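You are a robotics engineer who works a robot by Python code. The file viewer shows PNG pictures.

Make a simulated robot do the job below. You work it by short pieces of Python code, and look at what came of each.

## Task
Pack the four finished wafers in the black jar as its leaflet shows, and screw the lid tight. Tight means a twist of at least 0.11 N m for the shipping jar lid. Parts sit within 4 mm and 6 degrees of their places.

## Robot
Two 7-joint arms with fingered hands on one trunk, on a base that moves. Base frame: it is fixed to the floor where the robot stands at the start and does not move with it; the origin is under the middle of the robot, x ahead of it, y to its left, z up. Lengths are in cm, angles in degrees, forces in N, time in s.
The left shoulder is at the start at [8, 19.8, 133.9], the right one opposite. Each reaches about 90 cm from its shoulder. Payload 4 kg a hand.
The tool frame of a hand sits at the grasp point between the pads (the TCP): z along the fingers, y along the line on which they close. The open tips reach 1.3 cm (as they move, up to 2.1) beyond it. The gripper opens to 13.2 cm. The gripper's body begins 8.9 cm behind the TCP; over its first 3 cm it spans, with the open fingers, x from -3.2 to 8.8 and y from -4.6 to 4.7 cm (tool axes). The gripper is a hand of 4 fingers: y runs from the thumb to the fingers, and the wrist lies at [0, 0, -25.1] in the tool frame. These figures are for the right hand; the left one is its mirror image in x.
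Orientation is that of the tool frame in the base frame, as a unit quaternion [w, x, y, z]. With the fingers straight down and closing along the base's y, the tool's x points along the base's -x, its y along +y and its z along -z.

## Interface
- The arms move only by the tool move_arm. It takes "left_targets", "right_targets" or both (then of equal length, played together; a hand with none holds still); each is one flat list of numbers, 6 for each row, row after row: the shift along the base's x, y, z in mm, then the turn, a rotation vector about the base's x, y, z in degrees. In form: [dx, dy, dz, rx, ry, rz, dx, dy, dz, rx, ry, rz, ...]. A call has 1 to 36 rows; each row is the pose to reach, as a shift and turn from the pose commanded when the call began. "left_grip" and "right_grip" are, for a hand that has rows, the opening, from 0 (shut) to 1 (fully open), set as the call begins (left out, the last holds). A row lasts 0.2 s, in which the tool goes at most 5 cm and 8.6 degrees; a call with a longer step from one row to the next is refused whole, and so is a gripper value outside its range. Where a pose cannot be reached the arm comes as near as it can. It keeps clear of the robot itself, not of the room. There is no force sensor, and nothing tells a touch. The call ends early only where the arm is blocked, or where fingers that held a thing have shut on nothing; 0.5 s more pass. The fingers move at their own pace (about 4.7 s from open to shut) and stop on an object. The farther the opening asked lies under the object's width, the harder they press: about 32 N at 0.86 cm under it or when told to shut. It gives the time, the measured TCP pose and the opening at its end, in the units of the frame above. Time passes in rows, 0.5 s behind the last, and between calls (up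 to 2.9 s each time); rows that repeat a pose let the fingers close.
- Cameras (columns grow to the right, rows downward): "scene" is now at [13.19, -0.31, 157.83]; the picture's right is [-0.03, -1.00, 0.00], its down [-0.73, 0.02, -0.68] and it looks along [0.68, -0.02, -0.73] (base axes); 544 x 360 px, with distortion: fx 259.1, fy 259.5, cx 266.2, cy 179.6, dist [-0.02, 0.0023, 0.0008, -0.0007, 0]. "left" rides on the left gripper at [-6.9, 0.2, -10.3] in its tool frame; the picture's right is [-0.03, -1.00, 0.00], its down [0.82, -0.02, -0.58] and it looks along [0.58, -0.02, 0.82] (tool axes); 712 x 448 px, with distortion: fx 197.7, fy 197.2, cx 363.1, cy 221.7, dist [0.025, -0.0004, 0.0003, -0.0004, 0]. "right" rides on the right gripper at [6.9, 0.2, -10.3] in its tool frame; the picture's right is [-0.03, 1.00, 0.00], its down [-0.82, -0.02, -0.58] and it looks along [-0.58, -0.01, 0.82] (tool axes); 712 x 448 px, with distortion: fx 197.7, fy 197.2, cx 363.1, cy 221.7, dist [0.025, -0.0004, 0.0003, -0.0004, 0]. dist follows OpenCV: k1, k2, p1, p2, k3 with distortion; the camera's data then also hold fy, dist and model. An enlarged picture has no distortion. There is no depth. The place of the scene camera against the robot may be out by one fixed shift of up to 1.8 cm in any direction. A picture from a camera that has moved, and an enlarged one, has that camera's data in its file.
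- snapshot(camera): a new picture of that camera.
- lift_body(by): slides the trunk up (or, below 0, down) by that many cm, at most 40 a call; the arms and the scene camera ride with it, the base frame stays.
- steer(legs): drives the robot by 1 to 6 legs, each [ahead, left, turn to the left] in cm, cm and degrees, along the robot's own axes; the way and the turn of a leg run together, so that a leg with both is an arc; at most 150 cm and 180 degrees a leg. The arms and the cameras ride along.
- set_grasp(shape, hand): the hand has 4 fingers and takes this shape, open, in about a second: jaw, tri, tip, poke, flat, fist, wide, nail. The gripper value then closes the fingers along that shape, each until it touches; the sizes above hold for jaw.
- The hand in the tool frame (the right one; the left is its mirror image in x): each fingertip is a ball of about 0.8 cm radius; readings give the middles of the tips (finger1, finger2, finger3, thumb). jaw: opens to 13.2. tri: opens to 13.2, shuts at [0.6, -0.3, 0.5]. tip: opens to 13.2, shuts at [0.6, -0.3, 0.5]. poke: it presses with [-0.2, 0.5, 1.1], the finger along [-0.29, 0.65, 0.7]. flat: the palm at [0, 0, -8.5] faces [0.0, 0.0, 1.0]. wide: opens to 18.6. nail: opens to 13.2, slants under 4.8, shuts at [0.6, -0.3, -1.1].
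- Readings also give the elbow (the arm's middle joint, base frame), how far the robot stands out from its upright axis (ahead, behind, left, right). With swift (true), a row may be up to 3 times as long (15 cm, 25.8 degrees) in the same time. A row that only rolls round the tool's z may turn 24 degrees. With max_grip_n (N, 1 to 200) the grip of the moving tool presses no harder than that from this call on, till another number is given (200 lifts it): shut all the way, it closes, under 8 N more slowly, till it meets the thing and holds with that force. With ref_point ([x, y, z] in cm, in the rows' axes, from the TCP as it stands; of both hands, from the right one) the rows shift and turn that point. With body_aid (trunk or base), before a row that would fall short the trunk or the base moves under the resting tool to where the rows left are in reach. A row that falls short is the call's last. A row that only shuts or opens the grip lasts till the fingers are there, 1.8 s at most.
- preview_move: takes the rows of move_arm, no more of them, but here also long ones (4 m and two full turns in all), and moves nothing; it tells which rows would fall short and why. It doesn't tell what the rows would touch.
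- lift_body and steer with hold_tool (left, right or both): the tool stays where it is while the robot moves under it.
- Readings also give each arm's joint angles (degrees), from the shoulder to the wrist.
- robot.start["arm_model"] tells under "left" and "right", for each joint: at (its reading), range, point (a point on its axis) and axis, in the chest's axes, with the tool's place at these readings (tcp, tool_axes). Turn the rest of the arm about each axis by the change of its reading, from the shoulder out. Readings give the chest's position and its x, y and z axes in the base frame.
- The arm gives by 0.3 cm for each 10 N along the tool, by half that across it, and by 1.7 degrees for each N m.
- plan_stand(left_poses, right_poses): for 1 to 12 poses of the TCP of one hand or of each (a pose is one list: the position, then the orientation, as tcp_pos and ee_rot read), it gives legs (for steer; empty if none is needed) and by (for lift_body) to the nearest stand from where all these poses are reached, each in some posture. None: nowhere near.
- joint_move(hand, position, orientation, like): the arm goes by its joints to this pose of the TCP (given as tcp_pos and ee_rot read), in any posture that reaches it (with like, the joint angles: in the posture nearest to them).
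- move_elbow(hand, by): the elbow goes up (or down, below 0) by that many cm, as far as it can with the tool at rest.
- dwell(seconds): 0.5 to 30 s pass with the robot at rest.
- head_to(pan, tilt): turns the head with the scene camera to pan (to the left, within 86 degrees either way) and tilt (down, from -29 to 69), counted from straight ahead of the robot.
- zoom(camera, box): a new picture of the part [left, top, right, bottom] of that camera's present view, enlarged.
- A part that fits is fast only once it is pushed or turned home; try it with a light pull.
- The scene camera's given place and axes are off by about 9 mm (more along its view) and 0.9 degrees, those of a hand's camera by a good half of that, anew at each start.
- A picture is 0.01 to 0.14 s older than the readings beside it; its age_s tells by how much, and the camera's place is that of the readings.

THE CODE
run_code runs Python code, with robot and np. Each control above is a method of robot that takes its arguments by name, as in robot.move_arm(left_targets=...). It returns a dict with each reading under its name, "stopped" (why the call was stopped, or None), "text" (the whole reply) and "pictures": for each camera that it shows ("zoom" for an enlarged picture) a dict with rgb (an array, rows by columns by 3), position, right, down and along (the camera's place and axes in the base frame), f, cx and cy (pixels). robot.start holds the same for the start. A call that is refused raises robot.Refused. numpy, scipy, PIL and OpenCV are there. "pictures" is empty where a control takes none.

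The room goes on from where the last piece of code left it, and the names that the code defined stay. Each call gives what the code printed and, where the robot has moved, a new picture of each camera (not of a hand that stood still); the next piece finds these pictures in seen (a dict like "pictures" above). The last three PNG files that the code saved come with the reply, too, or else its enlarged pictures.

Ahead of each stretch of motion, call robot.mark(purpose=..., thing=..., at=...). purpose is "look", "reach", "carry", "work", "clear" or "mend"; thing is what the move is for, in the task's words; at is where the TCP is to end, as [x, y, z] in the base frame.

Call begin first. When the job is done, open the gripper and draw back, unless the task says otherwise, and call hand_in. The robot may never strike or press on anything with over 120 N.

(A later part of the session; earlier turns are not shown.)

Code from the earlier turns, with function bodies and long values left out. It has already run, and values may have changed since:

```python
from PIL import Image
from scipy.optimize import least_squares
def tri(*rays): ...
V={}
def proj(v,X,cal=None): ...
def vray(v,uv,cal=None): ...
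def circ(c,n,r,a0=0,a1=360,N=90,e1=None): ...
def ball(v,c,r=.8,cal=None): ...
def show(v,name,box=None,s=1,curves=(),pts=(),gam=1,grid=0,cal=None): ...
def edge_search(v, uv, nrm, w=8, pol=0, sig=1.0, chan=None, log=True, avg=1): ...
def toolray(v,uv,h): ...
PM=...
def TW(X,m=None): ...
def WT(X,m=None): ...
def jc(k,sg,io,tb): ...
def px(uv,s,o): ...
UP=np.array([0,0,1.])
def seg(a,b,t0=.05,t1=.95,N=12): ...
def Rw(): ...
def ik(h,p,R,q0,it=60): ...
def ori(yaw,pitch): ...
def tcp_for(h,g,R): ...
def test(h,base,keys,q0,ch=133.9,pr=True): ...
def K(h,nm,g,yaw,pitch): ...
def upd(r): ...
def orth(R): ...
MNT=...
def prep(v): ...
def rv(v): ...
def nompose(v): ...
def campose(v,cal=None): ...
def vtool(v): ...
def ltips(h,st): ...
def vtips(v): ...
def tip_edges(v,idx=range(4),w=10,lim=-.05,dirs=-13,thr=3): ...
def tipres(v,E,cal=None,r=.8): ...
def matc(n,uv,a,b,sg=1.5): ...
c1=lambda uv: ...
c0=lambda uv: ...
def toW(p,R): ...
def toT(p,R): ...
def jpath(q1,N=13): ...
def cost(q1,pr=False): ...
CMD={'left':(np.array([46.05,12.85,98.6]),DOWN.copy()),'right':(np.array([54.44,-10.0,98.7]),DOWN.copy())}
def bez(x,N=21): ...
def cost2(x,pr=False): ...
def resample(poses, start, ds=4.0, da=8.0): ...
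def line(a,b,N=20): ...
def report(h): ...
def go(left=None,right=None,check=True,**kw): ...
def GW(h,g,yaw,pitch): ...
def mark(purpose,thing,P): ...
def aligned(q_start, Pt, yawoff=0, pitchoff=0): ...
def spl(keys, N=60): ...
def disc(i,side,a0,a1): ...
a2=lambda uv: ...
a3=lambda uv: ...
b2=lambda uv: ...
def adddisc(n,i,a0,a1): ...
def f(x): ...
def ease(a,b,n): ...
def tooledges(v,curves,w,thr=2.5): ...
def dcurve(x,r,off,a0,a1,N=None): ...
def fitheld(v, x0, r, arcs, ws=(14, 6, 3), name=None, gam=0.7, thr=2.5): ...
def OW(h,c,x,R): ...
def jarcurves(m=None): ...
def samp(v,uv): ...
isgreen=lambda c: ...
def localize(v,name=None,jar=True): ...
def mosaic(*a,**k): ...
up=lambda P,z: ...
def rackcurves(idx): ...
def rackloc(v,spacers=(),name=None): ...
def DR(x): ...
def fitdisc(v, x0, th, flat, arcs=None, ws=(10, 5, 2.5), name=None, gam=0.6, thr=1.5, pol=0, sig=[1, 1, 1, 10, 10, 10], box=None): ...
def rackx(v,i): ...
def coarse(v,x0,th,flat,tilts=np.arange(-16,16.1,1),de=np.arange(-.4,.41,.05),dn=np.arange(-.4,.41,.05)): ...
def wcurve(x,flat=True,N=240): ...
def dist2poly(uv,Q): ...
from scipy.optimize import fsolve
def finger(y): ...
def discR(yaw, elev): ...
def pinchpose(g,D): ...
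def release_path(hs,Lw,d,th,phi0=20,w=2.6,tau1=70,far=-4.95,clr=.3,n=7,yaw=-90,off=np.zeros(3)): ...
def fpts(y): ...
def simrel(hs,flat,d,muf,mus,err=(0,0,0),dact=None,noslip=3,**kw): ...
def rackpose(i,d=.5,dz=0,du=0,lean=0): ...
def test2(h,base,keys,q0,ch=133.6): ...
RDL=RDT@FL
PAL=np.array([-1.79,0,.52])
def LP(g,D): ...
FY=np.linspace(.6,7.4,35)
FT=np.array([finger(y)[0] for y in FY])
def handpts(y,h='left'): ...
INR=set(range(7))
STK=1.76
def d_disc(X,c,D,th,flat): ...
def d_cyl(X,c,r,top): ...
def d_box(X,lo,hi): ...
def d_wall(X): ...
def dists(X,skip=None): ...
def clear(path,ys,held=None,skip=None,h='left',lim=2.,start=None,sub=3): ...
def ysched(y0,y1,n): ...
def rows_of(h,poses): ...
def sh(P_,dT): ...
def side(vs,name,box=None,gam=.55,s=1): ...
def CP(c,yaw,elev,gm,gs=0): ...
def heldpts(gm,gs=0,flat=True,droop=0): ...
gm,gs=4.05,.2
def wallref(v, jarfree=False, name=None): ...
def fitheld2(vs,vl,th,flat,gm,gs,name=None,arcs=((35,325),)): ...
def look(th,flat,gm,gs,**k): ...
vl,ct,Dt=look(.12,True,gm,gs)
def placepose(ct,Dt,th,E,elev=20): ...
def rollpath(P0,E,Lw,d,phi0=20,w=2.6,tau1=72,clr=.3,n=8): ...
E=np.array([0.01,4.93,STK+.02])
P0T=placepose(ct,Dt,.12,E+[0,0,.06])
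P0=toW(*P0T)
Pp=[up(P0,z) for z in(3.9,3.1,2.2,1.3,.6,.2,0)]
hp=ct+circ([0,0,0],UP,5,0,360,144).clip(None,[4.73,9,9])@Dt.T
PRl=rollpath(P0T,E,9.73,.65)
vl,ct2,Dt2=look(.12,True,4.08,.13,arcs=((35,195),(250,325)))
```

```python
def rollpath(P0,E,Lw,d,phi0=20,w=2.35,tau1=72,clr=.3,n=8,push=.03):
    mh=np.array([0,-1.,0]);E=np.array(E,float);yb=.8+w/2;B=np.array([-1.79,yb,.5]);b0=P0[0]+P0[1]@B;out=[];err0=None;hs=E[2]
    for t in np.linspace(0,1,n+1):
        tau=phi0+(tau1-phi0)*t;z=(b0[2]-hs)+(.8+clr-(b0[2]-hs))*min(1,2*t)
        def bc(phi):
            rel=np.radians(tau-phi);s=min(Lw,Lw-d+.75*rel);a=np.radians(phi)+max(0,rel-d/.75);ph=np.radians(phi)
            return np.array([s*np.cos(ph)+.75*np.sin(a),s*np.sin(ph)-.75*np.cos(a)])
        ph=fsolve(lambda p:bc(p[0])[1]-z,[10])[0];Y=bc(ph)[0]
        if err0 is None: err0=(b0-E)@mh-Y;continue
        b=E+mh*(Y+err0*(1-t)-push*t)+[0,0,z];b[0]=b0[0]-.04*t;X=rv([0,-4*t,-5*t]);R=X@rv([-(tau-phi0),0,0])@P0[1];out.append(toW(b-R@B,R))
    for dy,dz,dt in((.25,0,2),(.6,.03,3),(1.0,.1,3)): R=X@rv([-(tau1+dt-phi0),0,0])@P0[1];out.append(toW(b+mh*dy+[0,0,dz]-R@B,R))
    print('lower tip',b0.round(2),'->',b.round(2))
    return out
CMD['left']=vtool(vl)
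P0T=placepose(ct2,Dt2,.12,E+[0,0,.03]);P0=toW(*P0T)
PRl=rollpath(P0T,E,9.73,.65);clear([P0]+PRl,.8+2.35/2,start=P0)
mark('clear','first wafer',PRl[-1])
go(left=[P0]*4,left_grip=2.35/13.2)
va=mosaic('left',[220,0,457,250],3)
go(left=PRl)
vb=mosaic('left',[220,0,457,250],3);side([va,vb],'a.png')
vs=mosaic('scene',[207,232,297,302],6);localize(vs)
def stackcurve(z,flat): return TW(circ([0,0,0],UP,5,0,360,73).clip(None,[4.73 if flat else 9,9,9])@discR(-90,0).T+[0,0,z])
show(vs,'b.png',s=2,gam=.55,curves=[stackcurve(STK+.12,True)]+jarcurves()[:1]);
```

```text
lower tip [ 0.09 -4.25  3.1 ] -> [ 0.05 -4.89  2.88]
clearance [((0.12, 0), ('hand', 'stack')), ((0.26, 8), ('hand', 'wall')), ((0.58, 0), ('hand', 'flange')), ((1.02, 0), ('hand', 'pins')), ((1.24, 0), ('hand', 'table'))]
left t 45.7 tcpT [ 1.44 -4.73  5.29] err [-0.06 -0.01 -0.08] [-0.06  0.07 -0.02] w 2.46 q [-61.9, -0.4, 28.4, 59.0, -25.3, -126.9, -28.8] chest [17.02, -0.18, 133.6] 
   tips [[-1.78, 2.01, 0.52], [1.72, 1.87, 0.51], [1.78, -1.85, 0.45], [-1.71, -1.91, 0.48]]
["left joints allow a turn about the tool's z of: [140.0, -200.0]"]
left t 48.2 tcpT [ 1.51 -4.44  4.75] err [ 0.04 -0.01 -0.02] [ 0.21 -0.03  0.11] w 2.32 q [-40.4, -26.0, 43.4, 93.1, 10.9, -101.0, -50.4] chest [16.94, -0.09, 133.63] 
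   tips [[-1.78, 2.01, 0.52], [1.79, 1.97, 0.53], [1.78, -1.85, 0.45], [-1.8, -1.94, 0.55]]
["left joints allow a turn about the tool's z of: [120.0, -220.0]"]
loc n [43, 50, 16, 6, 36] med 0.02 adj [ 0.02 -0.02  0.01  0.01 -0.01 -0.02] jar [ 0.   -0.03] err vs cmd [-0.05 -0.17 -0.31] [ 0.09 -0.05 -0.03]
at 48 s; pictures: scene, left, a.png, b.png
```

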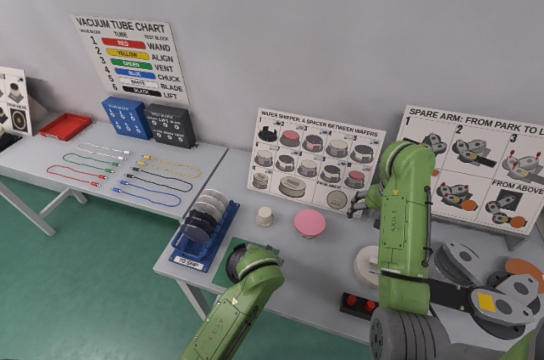

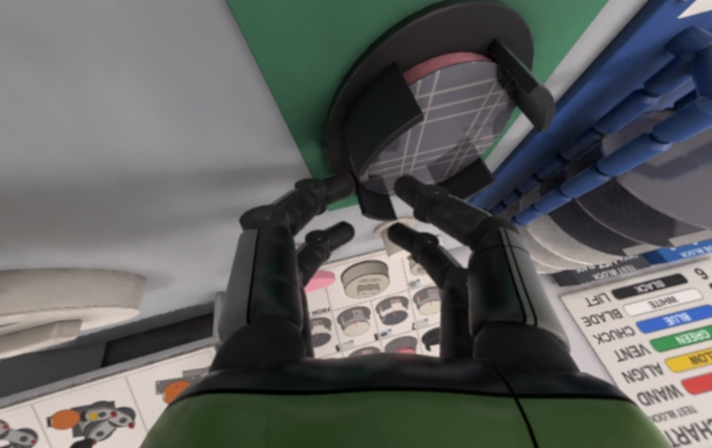

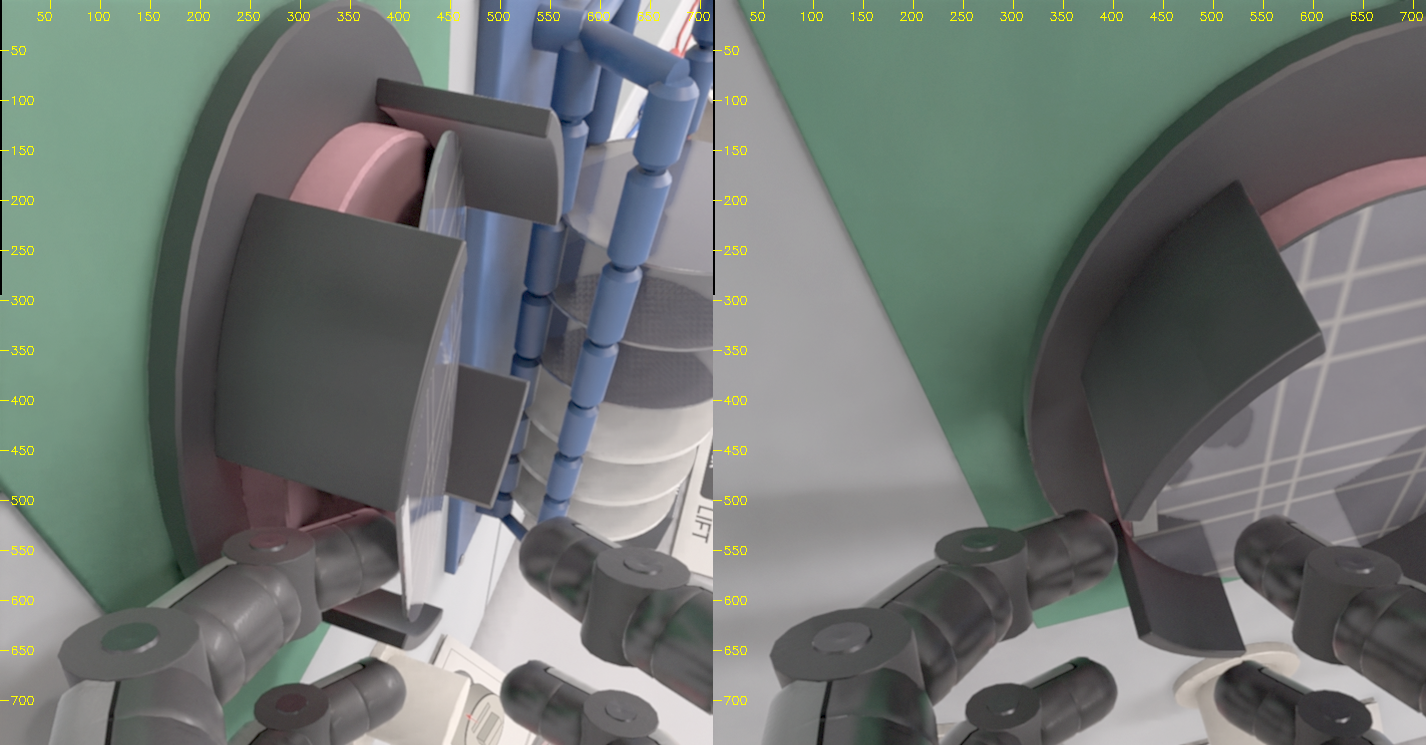

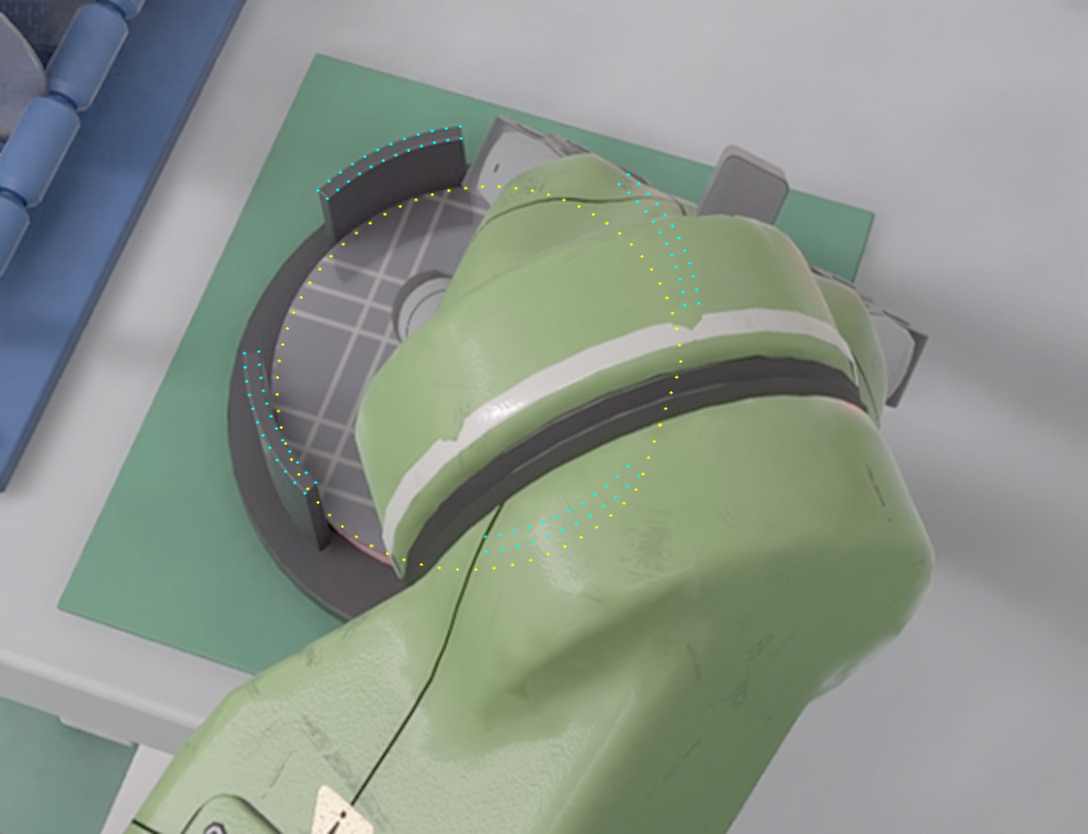

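```python
STK=1.76+.12
for n_,uvs in(('l12',[(769,387),(444,367)]),('l14',[(645,747),(340,721)])):
    for uv in uvs: o,d=toolray(V[n_],uv,'left');print(n_,o+d*(-2.78-o[0])/d[0])
def fpts(y):
    F=np.array([[np.interp(y,FY,FT[:,i,j]) for j in range(2)] for i in range(4)])
    if y<4: F[1]+=[.2,.25];F[2]+=[.08,.1]
    return F
def RP(i,d,du=0,lean=0,dz=0): return LP([PM['d%d'%i]+du,PM['dv'],PM['dh']+(4.73 if i<4 else 5)-d+dz],discR(0,90+lean))
for lean in(0,-4,-8):
    for d in(.45,.55): print(lean,d,end=' ');clear([RP(6,d,.08,lean)],1.2,start=RP(6,d,.08,lean,2),lim=1)
for lean in(0,4,8):
    for d in(.45,.55): print(lean,d,end=' ');clear([RP(1,d,-.12,lean)],1.2,start=RP(1,d,-.12,lean,2),lim=1)
vp=mosaic('scene',[320,275,410,335],6);show(vp,'a.png',s=1.5,gam=.7);
```

```text
l12 [-2.78  -2.521 -1.531]
l12 [-2.78   3.03  -1.078]
l14 [-2.78  -1.698 -1.344]
l14 [-2.78   2.263 -0.796]
0 0.45 clearance [((-0.11, 0), ('hand', 'd5')), ((0.17, 0), ('hand', 'd6'))]
0 0.55 clearance [((-0.17, 0), ('hand', 'd5')), ((0.17, 0), ('hand', 'd6'))]
-4 0.45 clearance [((0.05, 0), ('hand', 'd5')), ((0.17, 0), ('hand', 'd6'))]
-4 0.55 clearance [((-0.02, 0), ('hand', 'd5')), ((0.17, 0), ('hand', 'd6'))]
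-8 0.45 clearance [((0.16, 0), ('hand', 'd6')), ((0.2, 0), ('hand', 'd5'))]
-8 0.55 clearance [((0.14, 0), ('hand', 'd5')), ((0.16, 0), ('hand', 'd6'))]
0 0.45 clearance [((-0.03, 0), ('hand', 'd2')), ((0.22, 0), ('hand', 'd1'))]
0 0.55 clearance [((-0.11, 0), ('hand', 'd2')), ((0.22, 0), ('hand', 'd1'))]
4 0.45 clearance [((0.13, 0), ('hand', 'd2')), ((0.22, 0), ('hand', 'd1'))]
4 0.55 clearance [((0.07, 0), ('hand', 'd2')), ((0.22, 0), ('hand', 'd1'))]
8 0.45 clearance [((0.21, 0), ('hand', 'd1')), ((0.29, 0), ('hand', 'd2'))]
8 0.55 clearance [((0.21, 0), ('hand', 'd1')), ((0.23, 0), ('hand', 'd2'))]
at 48 s; pictures: a.png
```

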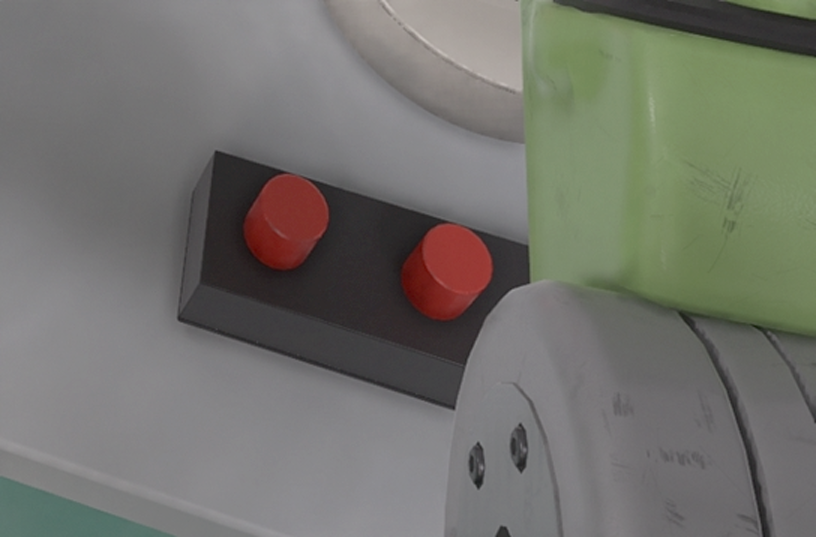

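```python
print('pin top',WT(tri(vray(vp,px((297,204),1.5,[0,0])),vray(V['r0'],np.array((469,556))/.7))[0]))
def fpts(y,thumb=False):
    F=np.array([[np.interp(y,FY,FT[:,i,j]) for j in range(2)] for i in range(4)]);F[3]=[y,.52]
    if y<4:
        if thumb: F[2]=[y+np.interp(y,[.6,1.45],[1.1,1.07]),np.interp(y,[.6,1.45],[-1.35,-1.53])]
        else: F[2]=[y+np.interp(y,[.46,1.49],[1.8,1.55]),np.interp(y,[.46,1.49],[-.8,-1.1])];F[1]+=[.25,.3]
    return F
def handpts(y,h='left'):
    out=[];s=-1 if h=='left' else 1
    for sx in(-1,1):
        for sy in(-1,1):
            F=fpts(y,sx==s and sy<0)
            for i,(r0_,r1_) in enumerate(((1.3,1.15),(1.15,.98),(.9,.8))):
                for t in np.linspace(0,1,9): q=F[i]*(1-t)+F[i+1]*t;out.append([sx*1.79,sy*q[0],q[1],r0_*(1-t)+r1_*t])
    out+=[[x,y_,z,1.5] for x in(-2,0,2) for y_ in(-3.2,0,3.2) for z in(-10,-12.5)]+[[s*x,0,z,1.9] for x in(5,7.2) for z in(-10.6,-12.4)]+[[0,0,z,r] for z,r in((-16,4.2),(-20,5),(-25,6.5))]
    return np.array(out)
def to_rack(i,d,du,lean,w,y0=1.97):
    C0=CMD['left'];pre=RP(i,d,du,lean,2.0);a=up(C0,2.2);L=line(a,up(pre,1.6),10)
    hz=lambda P_,z:(np.r_[P_[0][:2],PM['zt']+z],P_[1])
    Pp=[up(C0,.8)]+resample(spl([up(C0,.8),a,hz(L[1],11.5),hz(L[4],15.3),hz(L[8],15.9),pre]),up(C0,.8),3,7)
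    Pp=Pp[:-1]+ease(Pp[-2],Pp[-1],2)
    clear(Pp,ysched(y0,.8+w/2,len(Pp)),lim=1.5);clear([RP(i,d,du,lean)],.8+w/2,start=pre,lim=1)
    return Pp
Pp=to_rack(6,.5,0,0,.9)
mark('reach','first spacer',RP(6,.5))
go(left=Pp,left_grip=.9/13.2)
def lookrack(i):
    v=mosaic('left',[190,0,610,230],3);rackloc(v);discref(v)
    show(v,'a.png',gam=.6,curves=[TW(np.vstack([wcurve(np.array([PM['d%d'%j],PM['dv'],PM['dh'],0,0,0]),j<4,60) for j in INR])),np.vstack([ball(v,c) for c in vtips(v)])]);return v
def discref(v):
    o=WT(campose(v)[0]);Cs=[];a0=v['adj'].copy()
    for j in INR:
        if j>=4: Cs+=[TW(disc(j,s_,-15,85)(PM)) for s_ in(-1,1)]
        if abs(PM['d%d'%j]-o[0])>1.5: Cs.append(TW(disc(j,0,-48,-22)(PM)))
    if not Cs: return
    for w in(5,2.5):
        E_=[]
        for cu in Cs:
            uv=proj(v,cu);tg=np.gradient(uv,axis=0);n=np.c_[tg[:,1],-tg[:,0]];n/=np.linalg.norm(n,axis=1)[:,None];e,m=edge_search(v,uv,n,w);E_.append((e,n,m>4))
        def f(x):
            v['adj']=x;return np.concatenate([np.sum((proj(v,cu)-e)*n,1)[ok]/2 for cu,(e,n,ok) in zip(Cs,E_)]+[(x-a0)/[.04,.04,.04,.03,.03,.03]])
        s=least_squares(f,v['adj'],loss='cauchy',f_scale=.8,x_scale=.1);f(s.x)
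    p,R=vtool(v);print('discref n',len(s.fun)-6,'change',(s.x-a0).round(2),'err vs cmd',(Rw().T@(p-CMD['left'][0])).round(2),'grip pt',WT(p+R@PAL).round(2))
vr=lookrack(6)
vs=mosaic('scene',[207,232,297,302],6);localize(vs);show(vs,'b.png',s=2,gam=.55,curves=[stackcurve(STK,True)]+jarcurves()[:1]);
```

```text
pin top [ -2.299 -30.027   5.661]
clearance [((0.75, 0), ('hand', 'stack')), ((0.99, 0), ('hand', 'wall')), ((1.06, 16), ('hand', 'd6')), ((1.25, 16), ('hand', 'd5'))]
clearance [((0.1, 0), ('hand', 'd5')), ((0.3, 0), ('hand', 'd6'))]
left t 52.8 tcpT [15.89 18.41 14.37] err [0.04 0.04 0.1 ] [0.17 0.03 0.34] w 0.92 q [-14.9, 34.0, 37.5, 33.4, 17.9, -125.7, 32.5] chest [17.11, -0.08, 133.52] 
   tips [[-1.79, 1.19, 0.5], [1.82, 1.22, 0.44], [1.76, -1.17, 0.56], [-1.79, -1.25, 0.52]]
["left joints allow a turn about the tool's z of: [200.0, -140.0]"]
rackloc n [0, 0, 0, 0, 0, 0, 0, 0] med 0.0 adj [0. 0. 0. 0. 0. 0.] err vs cmd [-0.02 -0.04  0.06] [0.13 0.08 0.33] grip pt [15.83 16.96 13.07]
discref n 94 change [ 0.06 -0.07 -0.01  0.    0.01 -0.01] err vs cmd [ 0.06 -0.08  0.05] grip pt [15.91 16.91 13.06]
loc n [50, 50, 49, 50, 101] med 0.19 adj [ 0.03 -0.12  0.08  0.07  0.02  0.  ] jar [ 0.03 -0.  ] err vs cmd [ 0.19 -0.18 -0.28] [ 0.11  0.07 -0.01]
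at 53 s; pictures: scene, left, a.png, b.png
```

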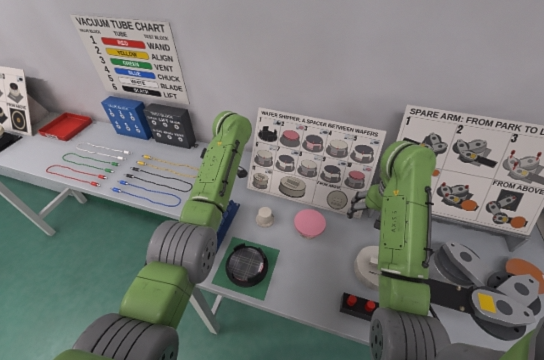

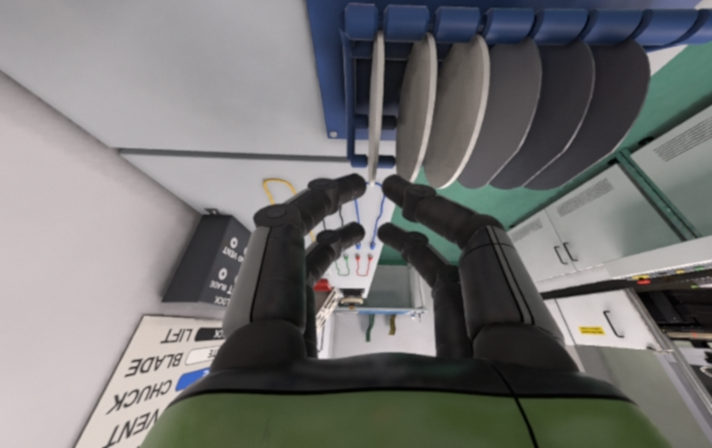

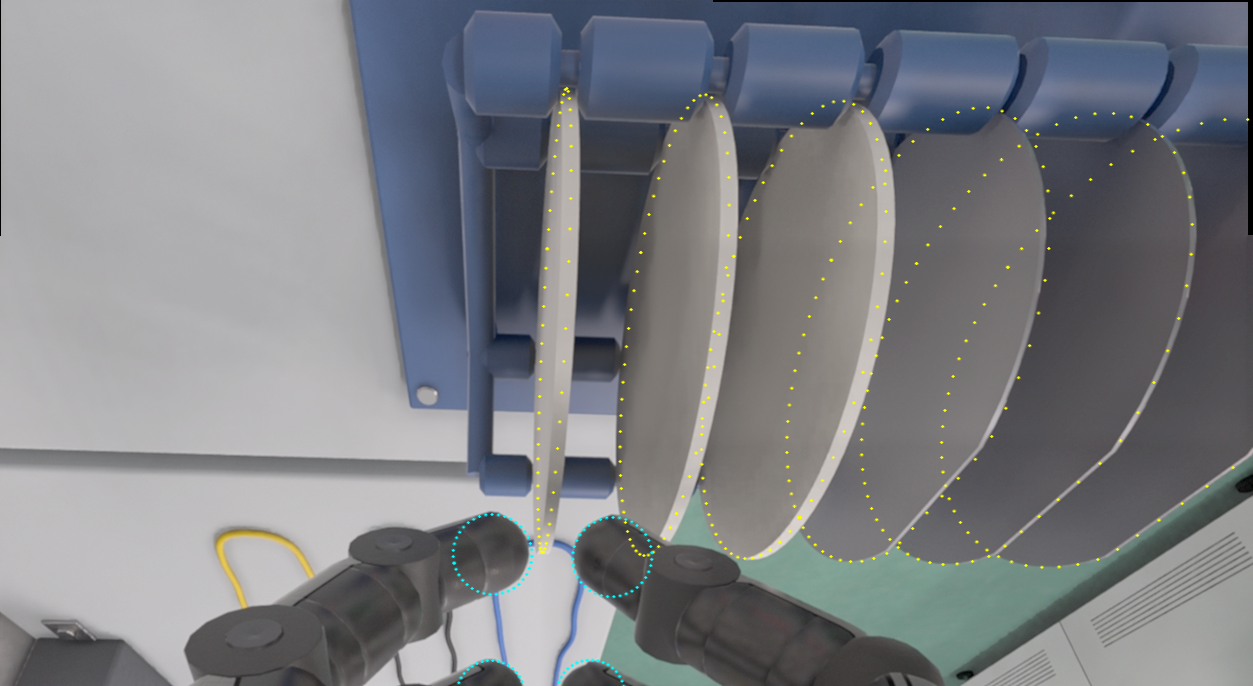

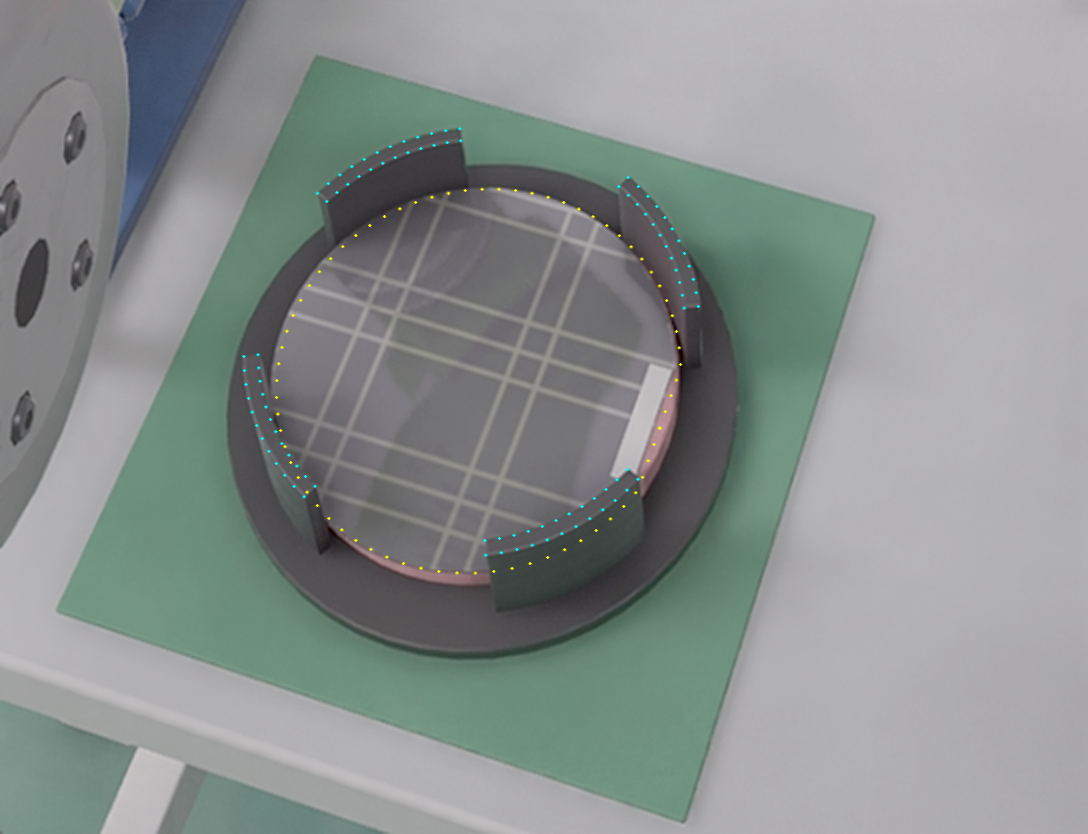

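```python
def pinch(v,i,d,du,lean):
    CMD['left']=vtool(v);Pg=RP(i,d,du,lean)
    go(left=[up(Pg,z) for z in(1.3,.45,0)])
    go(left=[Pg]*2,left_grip=0,max_grip_n=20)
    return lookrack(i)
vr=pinch(vr,6,.5,.04,0)
```

```text
left t 53.9 tcpT [15.87 18.37 12.22] err [-0.02  0.   -0.05] [ 0.22 -0.15 -0.29] w 0.92 q [-14.8, 33.0, 35.7, 34.2, 15.6, -121.8, 30.7] chest [17.11, -0.08, 133.52] 
   tips [[-1.79, 1.19, 0.5], [1.82, 1.22, 0.44], [1.76, -1.17, 0.56], [-1.79, -1.25, 0.52]]
["left joints allow a turn about the tool's z of: [200.0, -140.0]"]
left t 55.0 tcpT [15.84 18.25 12.23] err [-0.05 -0.12 -0.04] [ 0.22 -0.15 -0.29] w 0.0 q [-14.9, 32.9, 35.8, 34.2, 15.7, -121.9, 30.8] chest [17.1, -0.07, 133.51] 
   tips [[-1.77, 0.82, 0.45], [1.8, 0.57, 0.42], [1.8, -0.53, 0.37], [-1.84, -0.51, 0.51]]
["left joints allow a turn about the tool's z of: [200.0, -140.0]"]
rackloc n [0, 0, 0, 0, 0, 0, 0, 0] med 0.0 adj [0. 0. 0. 0. 0. 0.] err vs cmd [-0.05 -0.09 -0.02] [ 0.19 -0.17 -0.25] grip pt [15.84 16.9  10.99]
discref n 82 change [-0.01  0.1  -0.09  0.    0.    0.01] err vs cmd [-0.1  -0.01 -0.11] grip pt [15.79 16.99 10.9 ]
at 55 s; pictures: scene, left, a.png
```

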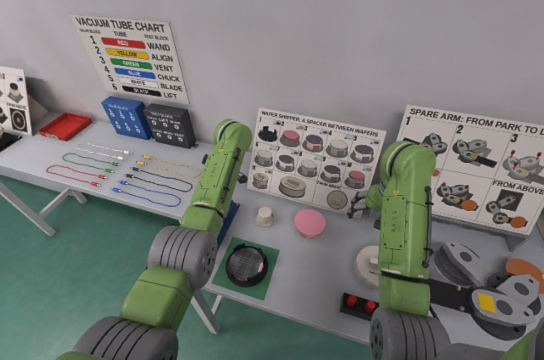

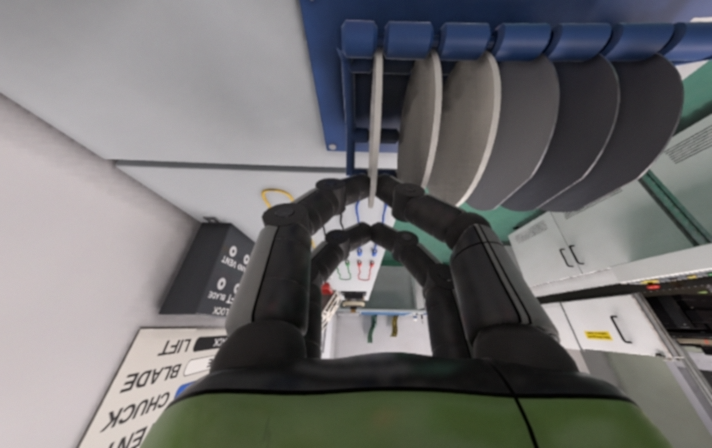

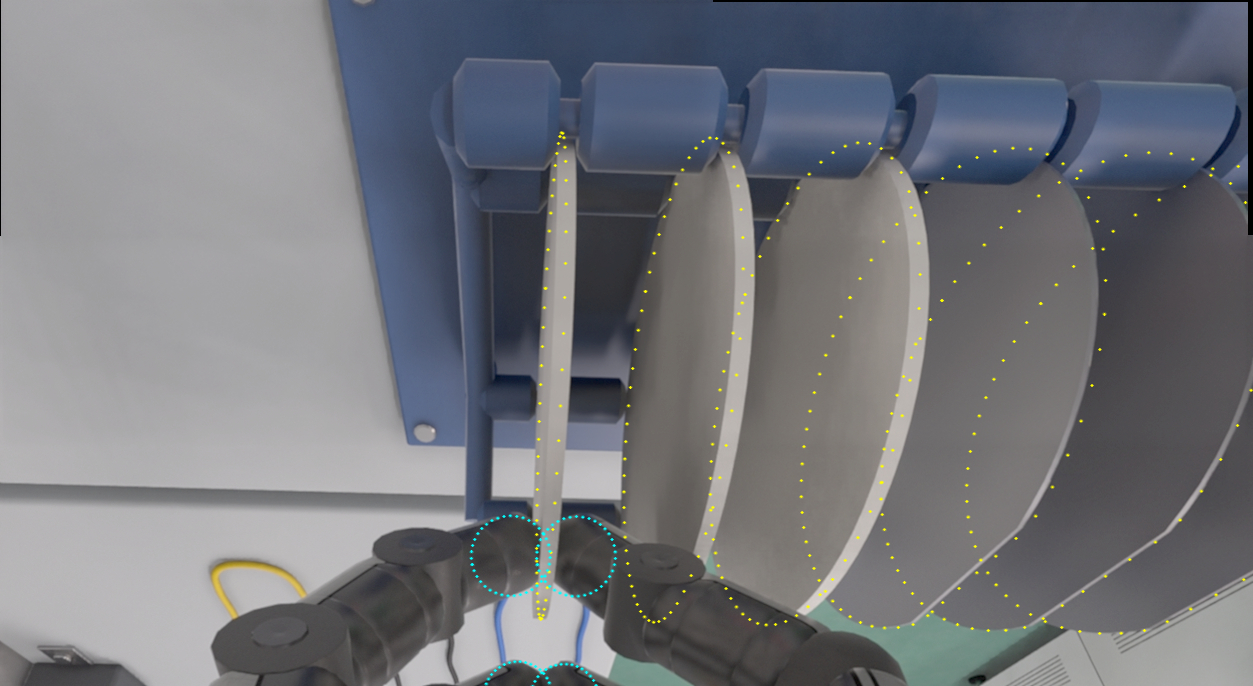

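```python
def carry(i,d,du,lean,name,hold=2,zc=None):
    flat=i<4;gm=(4.73 if flat else 5)-d;u=PM['d%d'%i]+du;C0=CMD['left'];zc=zc or 7.0
    def CPl(c,yaw,elev): return LP(np.array(c,float)+discR(yaw,elev)[:,0]*gm,discR(yaw,elev+lean))
    first=[C0]*hold+[up(C0,.4),up(C0,1.2),up(C0,2.4)]
    keys=[first[-1]]+[CPl(*k) for k in(([u,16.4,11],0,90),([u,13,13.2],-1,90),([u*.75,7.5,13.3],-22,86),([u*.3,2.6,11.8],-62,74),([0,.4,9.3],-86,48),([0,.22,zc],-90,20))]
    Pp=resample(spl(keys),first[-1],2.5,7.5);Pp=first+Pp[:-1]+ease(Pp[-2],Pp[-1],2)
    clear(Pp[hold+2:],.6,heldpts(gm,0,flat,-lean),skip=i,start=Pp[hold+1],lim=2.3)
    mark('carry',name,LP([0,-4,STK+3.3],discR(-90,20+lean)))
    go(left=Pp);INR.discard(i);return gm
gm=carry(6,.55,.04,0,'first spacer')
vl,ct,Dt=look(.3,False,gm,0)
```

```text
clearance [((0.18, 0), ('held', 'rail')), ((1.34, 21), ('held', 'wall')), ((1.48, 5), ('held', 'd5')), ((1.53, 0), ('hand', 'd5')), ((2.25, 22), ('hand', 'wall'))]
left t 61.5 tcpT [ 1.29 -5.19  8.85] err [-0.09 -0.05 -0.1 ] [-0.36  0.28 -0.22] w 0.0 q [-62.6, -4.2, 36.1, 60.8, -24.0, -131.1, -31.6] chest [16.87, -0.13, 133.3] 
   tips [[-1.77, 0.69, 0.53], [1.8, 0.57, 0.42], [1.8, -0.39, 0.43], [-1.84, -0.51, 0.51]]
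["left joints allow a turn about the tool's z of: [140.0, -200.0]"]
loc n [18, 50, 50, 23, 61] med 0.05 adj [ 0.05 -0.06  0.03  0.02  0.01  0.02] jar [0.05 0.01] err vs cmd [ 0.01 -0.26 -0.69] [ 0.12 -0.02  0.01]
loc n [4, 3, 0, 35, 39] med 0.25 adj [-0.14  0.03 -0.14  0.13 -0.5  -0.33] jar [0.   0.01] err vs cmd [-0.16 -0.17 -0.07] [-0.07 -0.07 -0.55]
wallref n 91 med 0.26 change [ 0.07 -0.01  0.09 -0.    0.14  0.06]
held: pinch in disc [ 4.6  -0.21 -0.  ] tilt [-0.8 -1.7] n 116 med 0.19 centre [0.13 0.11 6.78] m [-0.007 -0.928  0.372] s [ 1.    -0.013 -0.013] far edge [0.16 4.7  4.78]
at 62 s; pictures: scene, left, b.png, a.png
```

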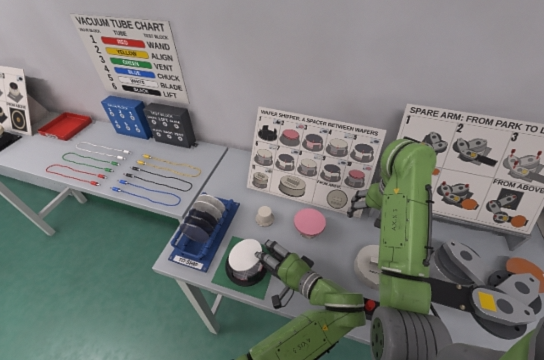

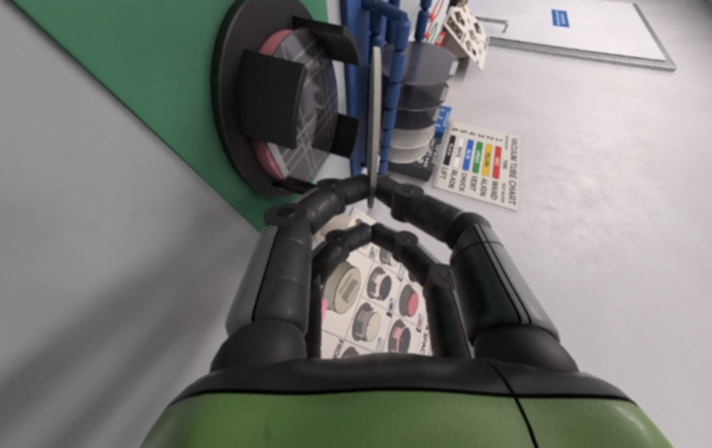

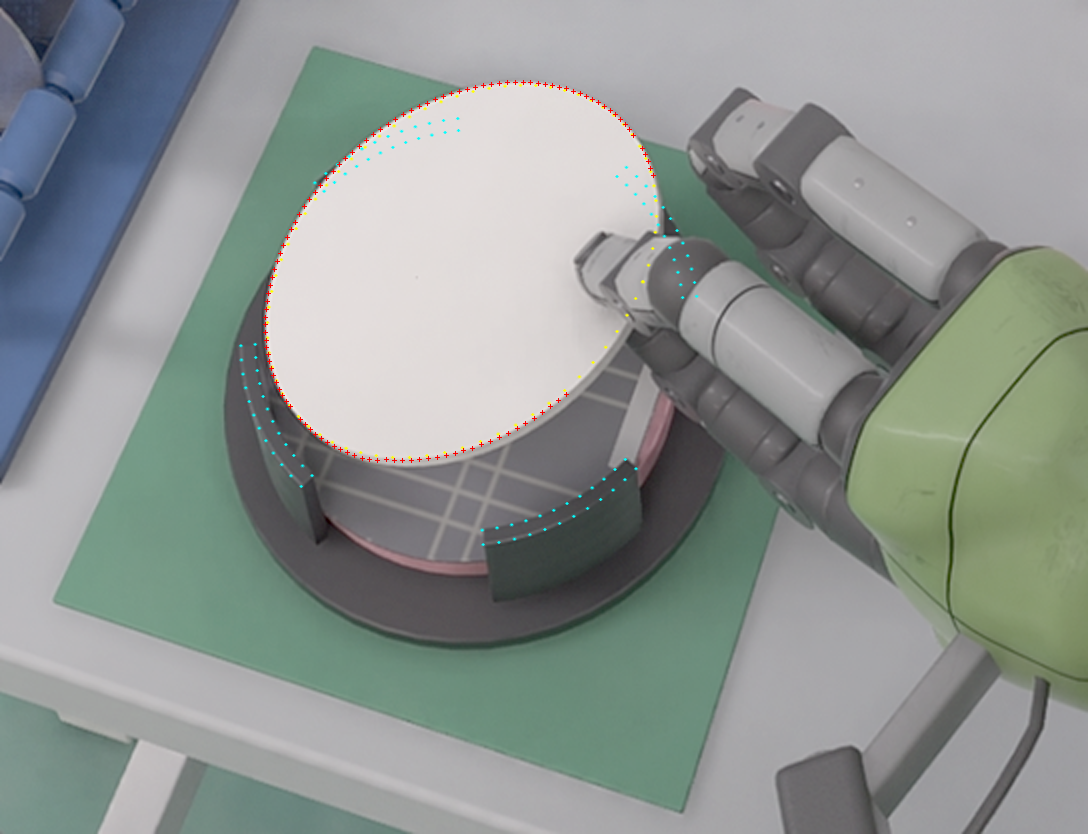

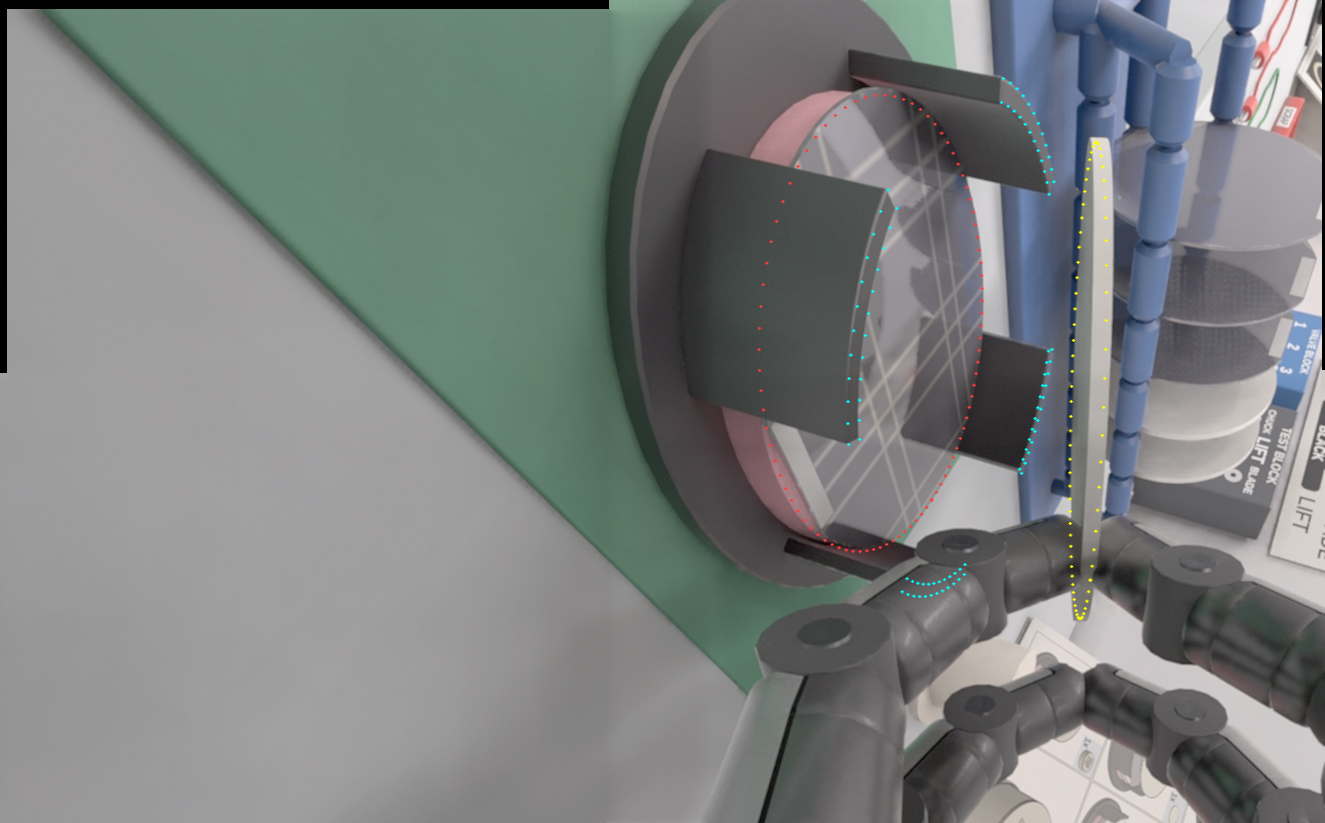

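```python
def normals(uv): tg=np.gradient(uv,axis=0);n=np.c_[tg[:,1],-tg[:,0]];return n/np.linalg.norm(n,axis=1)[:,None]
def wallref(v):
    o=WT(campose(v)[0]);L=[]
    for k in range(4):
        a=45+90*k+PM['jy']
        for io in 'io':
            L.append(circ([PM['ju'],PM['jv'],PM['hw']],UP,PM['r'+io],a-18,a+18,12))
            for sg in(1,-1): L.append(seg(jc(k,sg,io,'b')(PM),jc(k,sg,io,'t')(PM),.08,.94,12))
    Cs=[TW(c) for c in L]
    for w in(6,4,2.5):
        E=[]
        for cu in Cs:
            uv=proj(v,cu);n=normals(uv);e,m=edge_search(v,uv,n,w)
            dark=np.minimum(samp(v,e-3*n).max(1),samp(v,e+3*n).max(1))<60;E.append((e,n,(m>4)&dark))
        def f(x):
            v['adj']=x;return np.concatenate([np.sum((proj(v,cu)-e)*n,1)[ok] for cu,(e,n,ok) in zip(Cs,E)]+[x/[.12,.12,.12,.1,.1,.1]])
        s=least_squares(f,v['adj'],loss='cauchy',f_scale=w/4,x_scale=.1);f(s.x)
    p,R=vtool(v);print('wallref n',len(s.fun)-6,'med',np.median(np.abs(s.fun)).round(2),'adj',s.x.round(2),'err vs cmd',(Rw().T@(p-CMD[v['cam']][0])).round(2))
def fitheld2(vs,vl,th,flat,gm,gs,name=None,arcs=((35,325),),t0=0,hand=True):
    p,R=toT(*vtool(vl));T=ltips('left',vl['state']);g=p+R@np.array([-1.79,(T[0,1]+T[3,1])/4,.47]);D0=R@RDL.T;oh=WT(campose(vl)[0])
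    def model(x): D=D0@rv([x[3],x[4],0]);return g-D@x[:3],D
    x=np.array([gm,gs,0,0,t0]);x0=x.copy()
    B=np.vstack([circ([0,0,th/2 if th>.2 else .03],UP,4.99,a,b,int((b-a)/2.5)) for a,b in arcs]);B2=circ([0,0,0],UP,4.99,22,338,160);ok2=None
    for w in(9,4,2.5,2):
        c,D=model(x);uv=proj(vs,TW(c+B@D.T));tg=proj(vs,TW(c+B@rv([0,0,1]).T@D.T))-uv;n=np.c_[tg[:,1],-tg[:,0]];n/=np.linalg.norm(n,axis=1)[:,None];e,m=edge_search(vs,uv,n,w);ok=m>2
        if hand and w<3:
            ol=D.T@(oh-c);B2[:,2]=np.where(np.sum((ol[:2]-B2[:,:2])*B2[:,:2],1)>0,-1,1)*np.sign(ol[2])*th/2
            uv2=proj(vl,TW(c+B2@D.T));tg=proj(vl,TW(c+B2@rv([0,0,.3]).T@D.T))-uv2;n2=np.c_[tg[:,1],-tg[:,0]];n2/=np.linalg.norm(n2,axis=1)[:,None];e2,m2=edge_search(vl,uv2,n2,6 if w>2 else 3);ok2=m2>3
        def f(y):
            c,D=model(y);r=[np.sum((proj(vs,TW(c+B@D.T))-e)*n,1)[ok],(y-x0)/[1,1,.03,3,3]]
            if ok2 is not None: r.append(np.sum((proj(vl,TW(c+B2@D.T))-e2)*n2,1)[ok2]/2)
            return np.concatenate(r)
        s=least_squares(f,x,loss='cauchy',f_scale=max(.6,w/5));x=s.x
    c,D=model(x)
    print('held: pinch in disc',x[:3].round(2),'tilt',x[3:].round(1),'n',ok.sum(),0 if ok2 is None else ok2.sum(),'med',np.median(np.abs(s.fun)).round(2),'centre',c.round(2),'m',D[:,0].round(3),'s',D[:,1].round(3),'far edge',(c-5*D[:,0]-th/2*D[:,2]).round(2))
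    if name: show(vs,name,s=2,gam=.55,curves=[TW(c+circ([0,0,th/2],UP,5,0,360,73).clip(None,[4.73 if flat else 9,9,9])@D.T)]+jarcurves()[:1],pts=e[ok])
    global XH;XH=x
    return R.T@(c-p),R.T@D
def look(th,flat,gm,gs,**k):
    vl=mosaic('left',[150,0,440,275],3);vs=mosaic('scene',[207,232,297,302],6)
    jx=localize(vs);localize(vl,jar=False);vl['adj']*=.5;wallref(vl)
    ct,Dt=fitheld2(vs,vl,th,flat,gm,gs,None,**k);p,R=vtool(vl);dc=p+(ct+circ([0,0,th/2],UP,5,0,360,73).clip(None,[4.73 if flat else 9,9,9])@Dt.T)@R.T
    a=show(vl,None,gam=.55,curves=[dc]+jarcurves()[:1]+[TW(circ([0,0,STK],UP,5))]);b=show(vs,None,[60,0,480,420],2,gam=.55,curves=[dc]+jarcurves()[:1]);hh=min(len(a),len(b));Image.fromarray(np.hstack([a[:hh],b[:hh]])).save('a.png')
    return vl,ct,Dt
vl,ct,Dt=look(.3,False,gm,0)
```

```text
loc n [18, 50, 50, 23, 61] med 0.04 adj [ 0.04 -0.06  0.04  0.02  0.01  0.02] jar [0.05 0.01] err vs cmd [ 0.01 -0.26 -0.68] [ 0.12 -0.02  0.01]
loc n [4, 3, 0, 31, 45] med 0.3 adj [-0.13  0.04 -0.16  0.02 -0.56 -0.32] jar [0.   0.01] err vs cmd [-0.16 -0.16 -0.08] [-0.15 -0.17 -0.55]
wallref n 176 med 0.32 adj [-0.04  0.03  0.02  0.03 -0.18 -0.24] err vs cmd [-0.09 -0.13  0.02]
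held: pinch in disc [ 4.32 -0.   -0.12] tilt [ 0.1 -0.4] n 116 54 med 0.05 centre [-0.07 -0.06  7.1 ] m [-0.006 -0.936  0.353] s [ 1.    -0.008 -0.002] far edge [-0.04  4.57  5.2 ]
at 62 s; pictures: a.png
```

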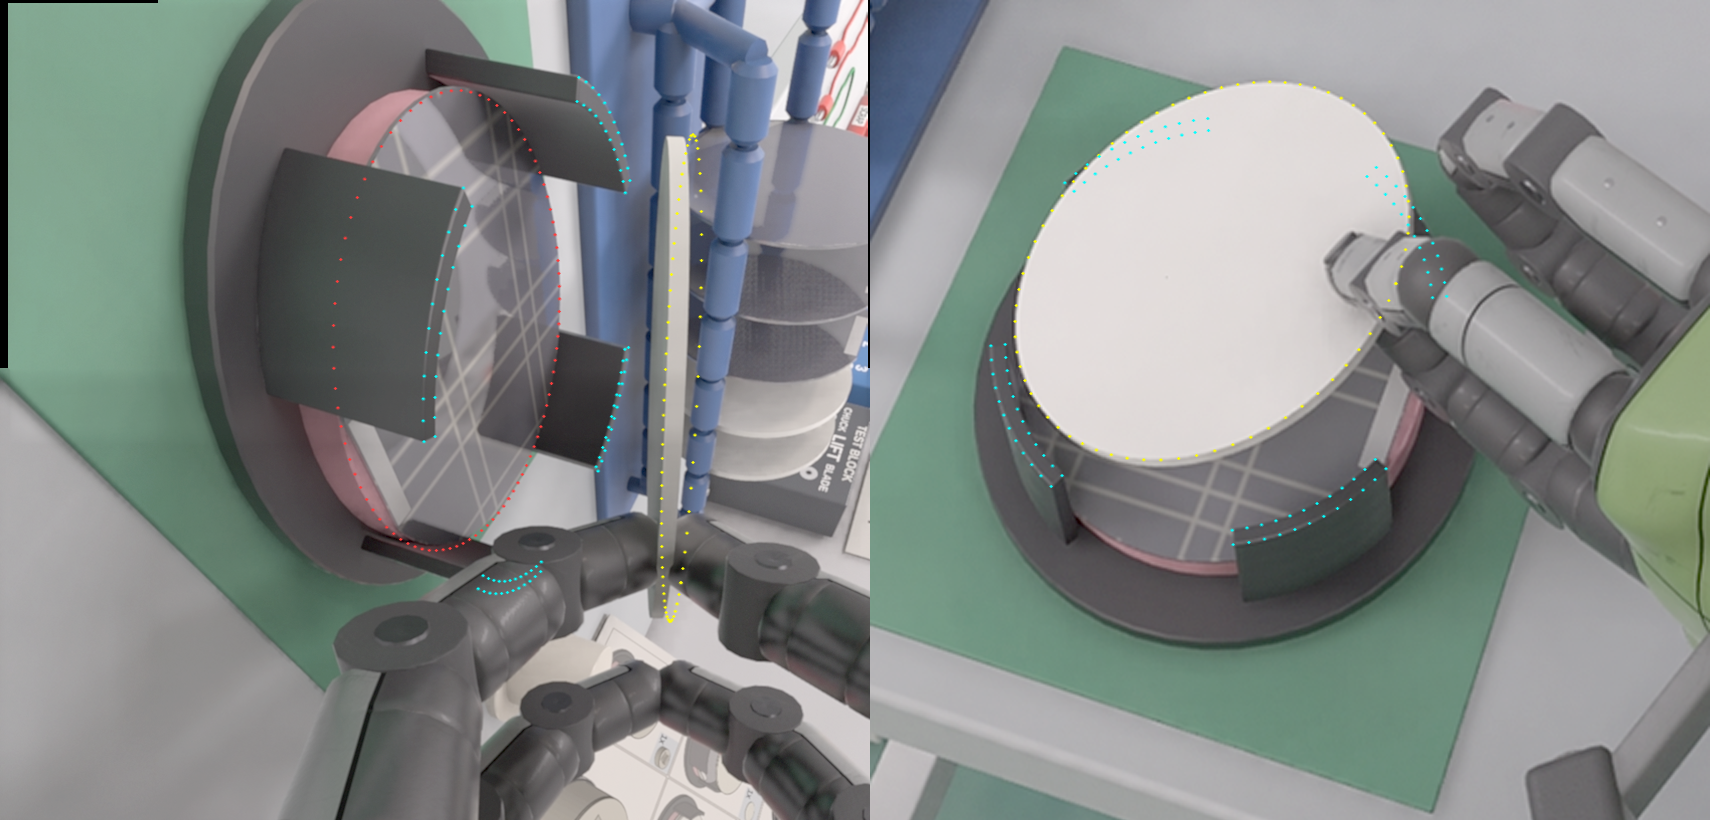

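```python
def fitheld2(vs,vl,th,flat,gm,gs,name=None,arcs=((35,325),),t0=0,hand=True):
    p,R=toT(*vtool(vl));T=ltips('left',vl['state']);g=p+R@np.array([-1.79,(T[0,1]+T[3,1])/4,.47]);D0=R@RDL.T;oh=WT(campose(vl)[0])
    def model(x): D=D0@rv([x[3],x[4],0]);return g-D@x[:3],D
    x=np.array([gm,gs,0,0,t0,1.]);x0=x.copy()
    B=np.vstack([circ([0,0,th/2 if th>.2 else .03],UP,5,a,b,int((b-a)/2.5)) for a,b in arcs]);B2=circ([0,0,0],UP,4.99,22,338,160);ok2=None
    for w,w2 in((9,0),(4,0),(2.5,8),(2,5),(2,3)):
        c,D=model(x);uv=proj(vs,TW(c+x[5]*B@D.T));tg=proj(vs,TW(c+x[5]*B@rv([0,0,1]).T@D.T))-uv;n=np.c_[tg[:,1],-tg[:,0]];n/=np.linalg.norm(n,axis=1)[:,None];e,m=edge_search(vs,uv,n,w);ok=m>2
        if hand and w2:
            ol=D.T@(oh-c);B2[:,2]=np.where(np.sum((ol[:2]-B2[:,:2])*B2[:,:2],1)>0,-1,1)*np.sign(ol[2])*th/2
            uv2=proj(vl,TW(c+B2@D.T));tg=proj(vl,TW(c+B2@rv([0,0,.3]).T@D.T))-uv2;n2=np.c_[tg[:,1],-tg[:,0]];n2/=np.linalg.norm(n2,axis=1)[:,None];e2,m2=edge_search(vl,uv2,n2,w2);ok2=m2>3
        def f(y):
            c,D=model(y);r=[np.sum((proj(vs,TW(c+y[5]*B@D.T))-e)*n,1)[ok],np.tile((y-x0)/[1,1,.04,3,3,.01]/3,9)]
            if ok2 is not None: r.append(np.sum((proj(vl,TW(c+B2@D.T))-e2)*n2,1)[ok2]/2)
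            return np.concatenate(r)
        s=least_squares(f,x,loss='cauchy',f_scale=max(.6,w/5));x=s.x
    c,D=model(x)
    print('held: pinch in disc',x[:3].round(2),'tilt',x[3:].round(3),'n',ok.sum(),0 if ok2 is None else ok2.sum(),'centre',c.round(2),'m',D[:,0].round(3),'s',D[:,1].round(3),'far edge',(c-5*D[:,0]-th/2*D[:,2]).round(2))
    global XH;XH=x
    return R.T@(c-p),R.T@D
vl,ct,Dt=look(.3,False,gm,0)
```

```text
loc n [17, 50, 50, 23, 61] med 0.05 adj [ 0.04 -0.07  0.04  0.03  0.01  0.02] jar [0.05 0.01] err vs cmd [ 0.01 -0.27 -0.68] [ 0.13 -0.02  0.01]
loc n [4, 3, 0, 31, 44] med 0.27 adj [-0.11  0.02  0.06 -0.15 -0.14 -0.18] jar [0.   0.07] err vs cmd [-0.16 -0.15  0.04] [-0.46  0.16 -0.4 ]
wallref n 177 med 0.33 adj [-0.04  0.03  0.02  0.03 -0.18 -0.24] err vs cmd [-0.09 -0.13  0.02]
held: pinch in disc [ 4.44 -0.09  0.05] tilt [ 0.093 -0.392  1.001] n 116 143 centre [ 0.02 -0.    6.9 ] m [-0.006 -0.936  0.353] s [ 1.    -0.007 -0.002] far edge [0.05 4.62 4.99]
at 62 s; pictures: a.png
```

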